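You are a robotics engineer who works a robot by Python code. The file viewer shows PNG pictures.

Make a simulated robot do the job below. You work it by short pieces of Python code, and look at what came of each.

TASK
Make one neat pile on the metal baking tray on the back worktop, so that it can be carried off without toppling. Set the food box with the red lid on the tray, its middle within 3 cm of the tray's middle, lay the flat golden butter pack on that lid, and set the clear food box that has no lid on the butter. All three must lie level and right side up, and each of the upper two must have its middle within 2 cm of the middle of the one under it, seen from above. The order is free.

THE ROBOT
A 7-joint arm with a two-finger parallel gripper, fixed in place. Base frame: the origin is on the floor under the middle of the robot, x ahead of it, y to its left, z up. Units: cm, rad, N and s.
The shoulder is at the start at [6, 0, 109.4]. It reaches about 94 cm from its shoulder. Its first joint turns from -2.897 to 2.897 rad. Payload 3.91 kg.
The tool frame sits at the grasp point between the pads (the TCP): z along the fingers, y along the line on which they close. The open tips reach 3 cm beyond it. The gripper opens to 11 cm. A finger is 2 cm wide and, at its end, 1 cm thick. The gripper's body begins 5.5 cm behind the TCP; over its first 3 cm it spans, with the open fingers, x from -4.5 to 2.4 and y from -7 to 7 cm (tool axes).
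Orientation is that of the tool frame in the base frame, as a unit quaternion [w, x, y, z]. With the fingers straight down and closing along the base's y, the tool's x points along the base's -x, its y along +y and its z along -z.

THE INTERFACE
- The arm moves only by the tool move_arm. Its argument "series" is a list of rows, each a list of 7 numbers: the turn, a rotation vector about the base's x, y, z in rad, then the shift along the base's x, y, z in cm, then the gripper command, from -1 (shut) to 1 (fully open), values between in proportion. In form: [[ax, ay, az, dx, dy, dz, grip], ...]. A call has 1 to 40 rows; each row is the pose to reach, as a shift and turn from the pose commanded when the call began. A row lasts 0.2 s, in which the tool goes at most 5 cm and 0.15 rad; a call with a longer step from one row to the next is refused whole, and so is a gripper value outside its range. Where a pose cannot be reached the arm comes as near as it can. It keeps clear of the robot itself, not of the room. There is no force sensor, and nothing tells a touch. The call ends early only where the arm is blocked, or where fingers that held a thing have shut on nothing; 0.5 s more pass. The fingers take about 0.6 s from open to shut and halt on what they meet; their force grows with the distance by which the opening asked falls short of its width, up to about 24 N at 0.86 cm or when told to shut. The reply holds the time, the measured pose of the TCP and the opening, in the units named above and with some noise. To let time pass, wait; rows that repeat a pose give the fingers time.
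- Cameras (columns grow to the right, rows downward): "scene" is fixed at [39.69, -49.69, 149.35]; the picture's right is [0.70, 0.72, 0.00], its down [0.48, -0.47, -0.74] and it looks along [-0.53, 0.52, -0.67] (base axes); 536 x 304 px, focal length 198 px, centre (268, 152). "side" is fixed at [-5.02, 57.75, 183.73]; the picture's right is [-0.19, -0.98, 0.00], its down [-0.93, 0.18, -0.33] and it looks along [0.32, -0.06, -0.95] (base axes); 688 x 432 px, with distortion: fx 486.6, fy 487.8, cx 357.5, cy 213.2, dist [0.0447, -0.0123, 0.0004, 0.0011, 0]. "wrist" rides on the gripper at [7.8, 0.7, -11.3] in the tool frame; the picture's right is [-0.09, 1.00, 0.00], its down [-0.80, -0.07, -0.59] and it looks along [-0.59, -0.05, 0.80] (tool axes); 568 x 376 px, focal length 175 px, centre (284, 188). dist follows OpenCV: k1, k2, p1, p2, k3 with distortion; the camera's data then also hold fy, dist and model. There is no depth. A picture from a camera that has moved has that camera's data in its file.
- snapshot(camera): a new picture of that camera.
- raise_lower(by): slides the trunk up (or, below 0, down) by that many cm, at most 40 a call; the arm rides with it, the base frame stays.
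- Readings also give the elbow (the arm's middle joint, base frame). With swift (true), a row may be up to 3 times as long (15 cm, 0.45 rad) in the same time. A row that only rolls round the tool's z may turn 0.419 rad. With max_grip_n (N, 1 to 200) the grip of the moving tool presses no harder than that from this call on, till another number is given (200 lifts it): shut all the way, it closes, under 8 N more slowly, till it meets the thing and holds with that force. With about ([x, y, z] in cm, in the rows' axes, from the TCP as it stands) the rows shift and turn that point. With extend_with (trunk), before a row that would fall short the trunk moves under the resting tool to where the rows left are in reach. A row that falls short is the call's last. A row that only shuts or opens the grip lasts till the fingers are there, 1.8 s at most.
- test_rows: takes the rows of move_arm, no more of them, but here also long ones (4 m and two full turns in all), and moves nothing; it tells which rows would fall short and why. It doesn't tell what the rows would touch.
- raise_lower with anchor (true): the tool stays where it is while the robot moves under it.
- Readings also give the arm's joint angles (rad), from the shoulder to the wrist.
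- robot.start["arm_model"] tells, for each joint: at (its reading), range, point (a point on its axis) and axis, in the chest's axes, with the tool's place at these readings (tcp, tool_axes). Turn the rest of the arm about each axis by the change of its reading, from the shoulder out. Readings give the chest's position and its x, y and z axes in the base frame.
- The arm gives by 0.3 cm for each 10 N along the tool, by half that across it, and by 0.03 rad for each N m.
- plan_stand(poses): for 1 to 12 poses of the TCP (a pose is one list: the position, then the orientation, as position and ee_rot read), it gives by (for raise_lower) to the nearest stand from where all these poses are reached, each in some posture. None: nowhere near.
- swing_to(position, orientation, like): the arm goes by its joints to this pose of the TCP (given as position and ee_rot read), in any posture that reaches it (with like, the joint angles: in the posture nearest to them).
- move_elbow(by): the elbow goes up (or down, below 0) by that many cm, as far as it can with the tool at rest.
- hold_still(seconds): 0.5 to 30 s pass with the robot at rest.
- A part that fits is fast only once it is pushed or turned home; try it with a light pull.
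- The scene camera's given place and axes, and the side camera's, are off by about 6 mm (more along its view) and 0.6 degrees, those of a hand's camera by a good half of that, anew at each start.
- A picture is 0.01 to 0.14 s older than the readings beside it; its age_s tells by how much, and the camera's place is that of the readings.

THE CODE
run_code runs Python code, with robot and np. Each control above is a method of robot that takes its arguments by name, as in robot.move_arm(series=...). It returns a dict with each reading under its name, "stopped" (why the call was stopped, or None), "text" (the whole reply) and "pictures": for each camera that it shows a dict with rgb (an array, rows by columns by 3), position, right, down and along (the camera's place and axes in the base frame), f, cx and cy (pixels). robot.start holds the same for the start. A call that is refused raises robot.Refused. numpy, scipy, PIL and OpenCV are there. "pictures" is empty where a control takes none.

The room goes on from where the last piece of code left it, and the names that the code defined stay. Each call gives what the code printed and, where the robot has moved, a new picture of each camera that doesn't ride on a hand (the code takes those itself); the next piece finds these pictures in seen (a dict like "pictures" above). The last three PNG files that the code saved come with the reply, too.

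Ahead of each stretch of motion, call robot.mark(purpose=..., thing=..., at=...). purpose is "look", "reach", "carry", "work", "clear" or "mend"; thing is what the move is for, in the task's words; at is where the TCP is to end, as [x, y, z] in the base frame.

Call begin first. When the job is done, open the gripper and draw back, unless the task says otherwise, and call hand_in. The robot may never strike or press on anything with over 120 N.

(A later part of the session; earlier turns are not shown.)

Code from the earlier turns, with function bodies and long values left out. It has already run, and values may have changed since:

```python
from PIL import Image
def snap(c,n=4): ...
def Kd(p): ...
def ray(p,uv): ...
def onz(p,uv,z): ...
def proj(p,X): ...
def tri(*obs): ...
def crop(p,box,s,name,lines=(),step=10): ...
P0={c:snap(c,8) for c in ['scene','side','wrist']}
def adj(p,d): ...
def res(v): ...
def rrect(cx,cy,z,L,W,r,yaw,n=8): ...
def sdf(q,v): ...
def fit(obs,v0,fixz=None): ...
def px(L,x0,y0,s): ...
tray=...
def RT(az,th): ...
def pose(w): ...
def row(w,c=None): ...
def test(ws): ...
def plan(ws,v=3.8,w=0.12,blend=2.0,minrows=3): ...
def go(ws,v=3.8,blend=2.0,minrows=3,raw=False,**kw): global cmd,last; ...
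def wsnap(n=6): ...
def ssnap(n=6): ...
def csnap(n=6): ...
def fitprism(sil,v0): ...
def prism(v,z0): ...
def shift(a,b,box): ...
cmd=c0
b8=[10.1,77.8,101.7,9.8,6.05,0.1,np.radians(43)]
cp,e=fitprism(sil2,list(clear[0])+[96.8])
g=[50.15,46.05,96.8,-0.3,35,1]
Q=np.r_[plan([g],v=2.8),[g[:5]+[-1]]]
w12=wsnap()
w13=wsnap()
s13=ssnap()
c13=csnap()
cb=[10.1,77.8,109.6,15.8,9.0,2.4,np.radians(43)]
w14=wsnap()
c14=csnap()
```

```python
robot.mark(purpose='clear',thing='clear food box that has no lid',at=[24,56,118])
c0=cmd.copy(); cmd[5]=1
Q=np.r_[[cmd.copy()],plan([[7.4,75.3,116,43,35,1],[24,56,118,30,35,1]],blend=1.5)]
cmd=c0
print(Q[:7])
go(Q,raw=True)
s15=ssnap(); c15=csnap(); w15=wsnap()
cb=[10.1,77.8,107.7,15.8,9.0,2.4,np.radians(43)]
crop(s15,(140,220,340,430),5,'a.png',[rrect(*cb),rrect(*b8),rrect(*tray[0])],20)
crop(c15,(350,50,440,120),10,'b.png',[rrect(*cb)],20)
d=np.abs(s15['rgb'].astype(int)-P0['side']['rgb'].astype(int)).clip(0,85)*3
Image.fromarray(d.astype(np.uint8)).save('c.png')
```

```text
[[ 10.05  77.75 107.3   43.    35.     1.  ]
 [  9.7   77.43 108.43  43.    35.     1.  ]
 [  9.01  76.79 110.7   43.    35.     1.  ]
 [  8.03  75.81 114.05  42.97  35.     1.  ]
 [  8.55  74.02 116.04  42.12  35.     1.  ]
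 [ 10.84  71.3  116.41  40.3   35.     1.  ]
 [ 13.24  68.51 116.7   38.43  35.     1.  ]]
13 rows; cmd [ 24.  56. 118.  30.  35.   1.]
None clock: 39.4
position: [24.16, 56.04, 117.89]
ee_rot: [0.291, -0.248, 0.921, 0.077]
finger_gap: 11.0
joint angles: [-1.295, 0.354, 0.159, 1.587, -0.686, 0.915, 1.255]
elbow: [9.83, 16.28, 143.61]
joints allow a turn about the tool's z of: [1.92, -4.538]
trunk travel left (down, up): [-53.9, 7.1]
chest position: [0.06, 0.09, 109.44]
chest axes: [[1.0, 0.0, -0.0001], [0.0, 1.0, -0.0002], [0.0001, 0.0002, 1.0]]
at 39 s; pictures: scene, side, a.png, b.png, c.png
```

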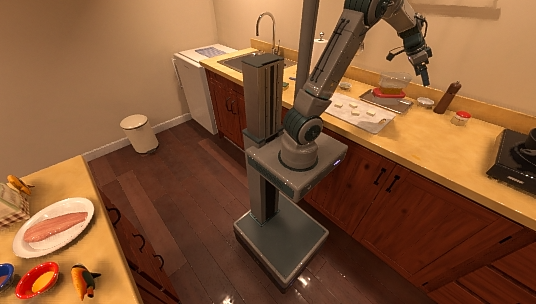

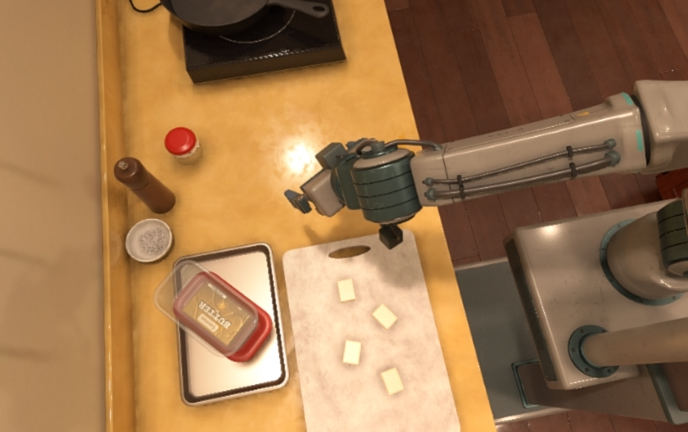

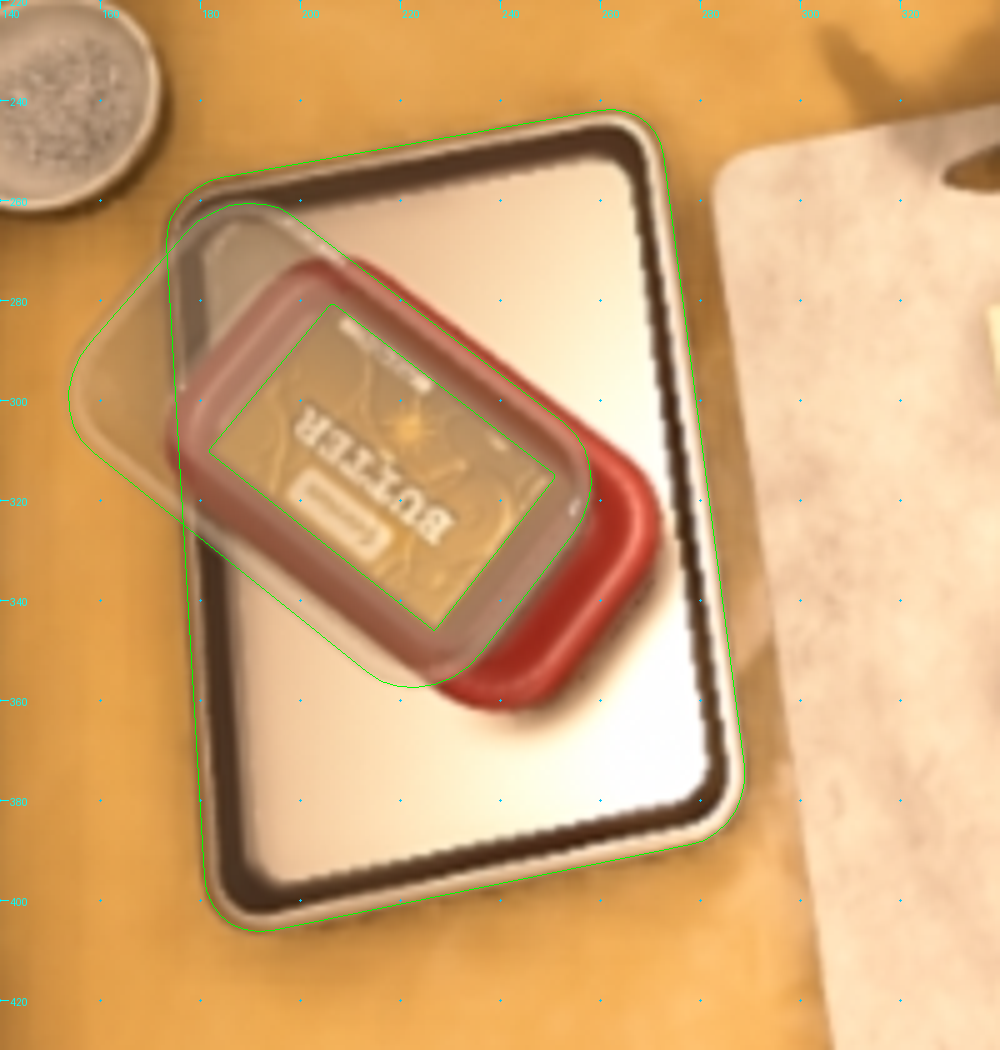

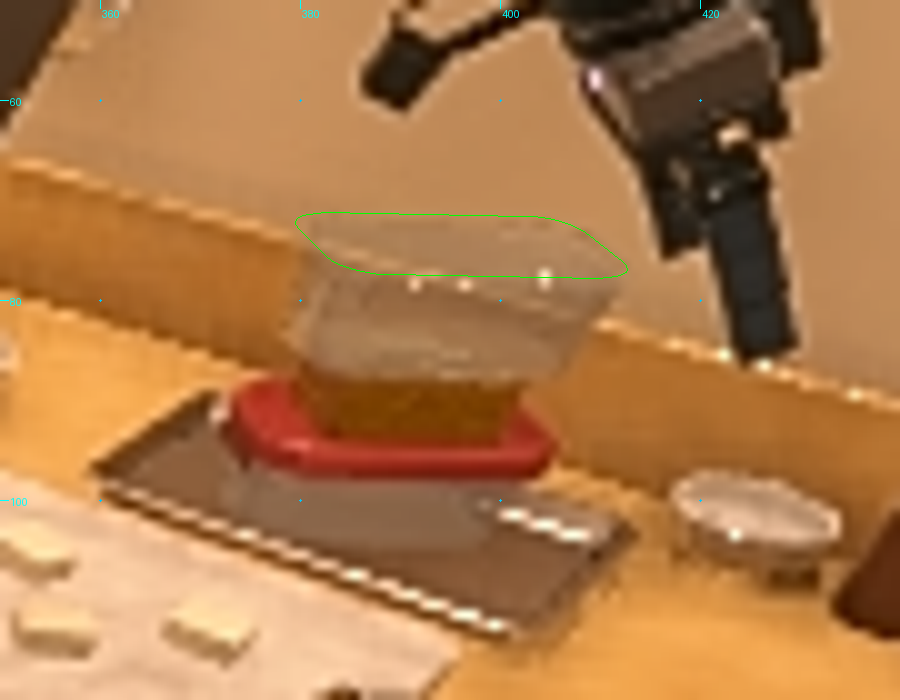

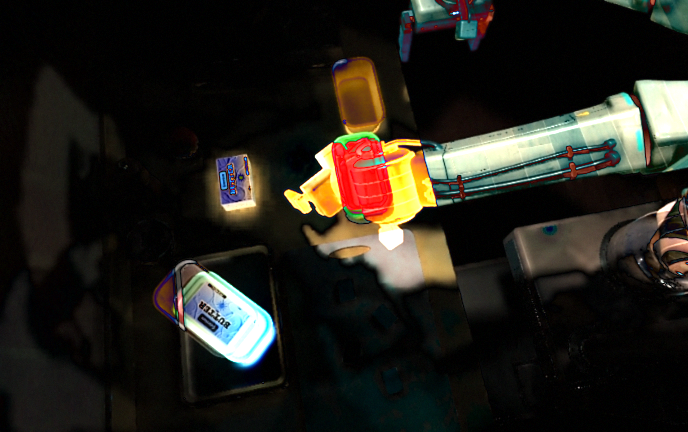

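Request:
hand_in()

```text
Handed in.
```

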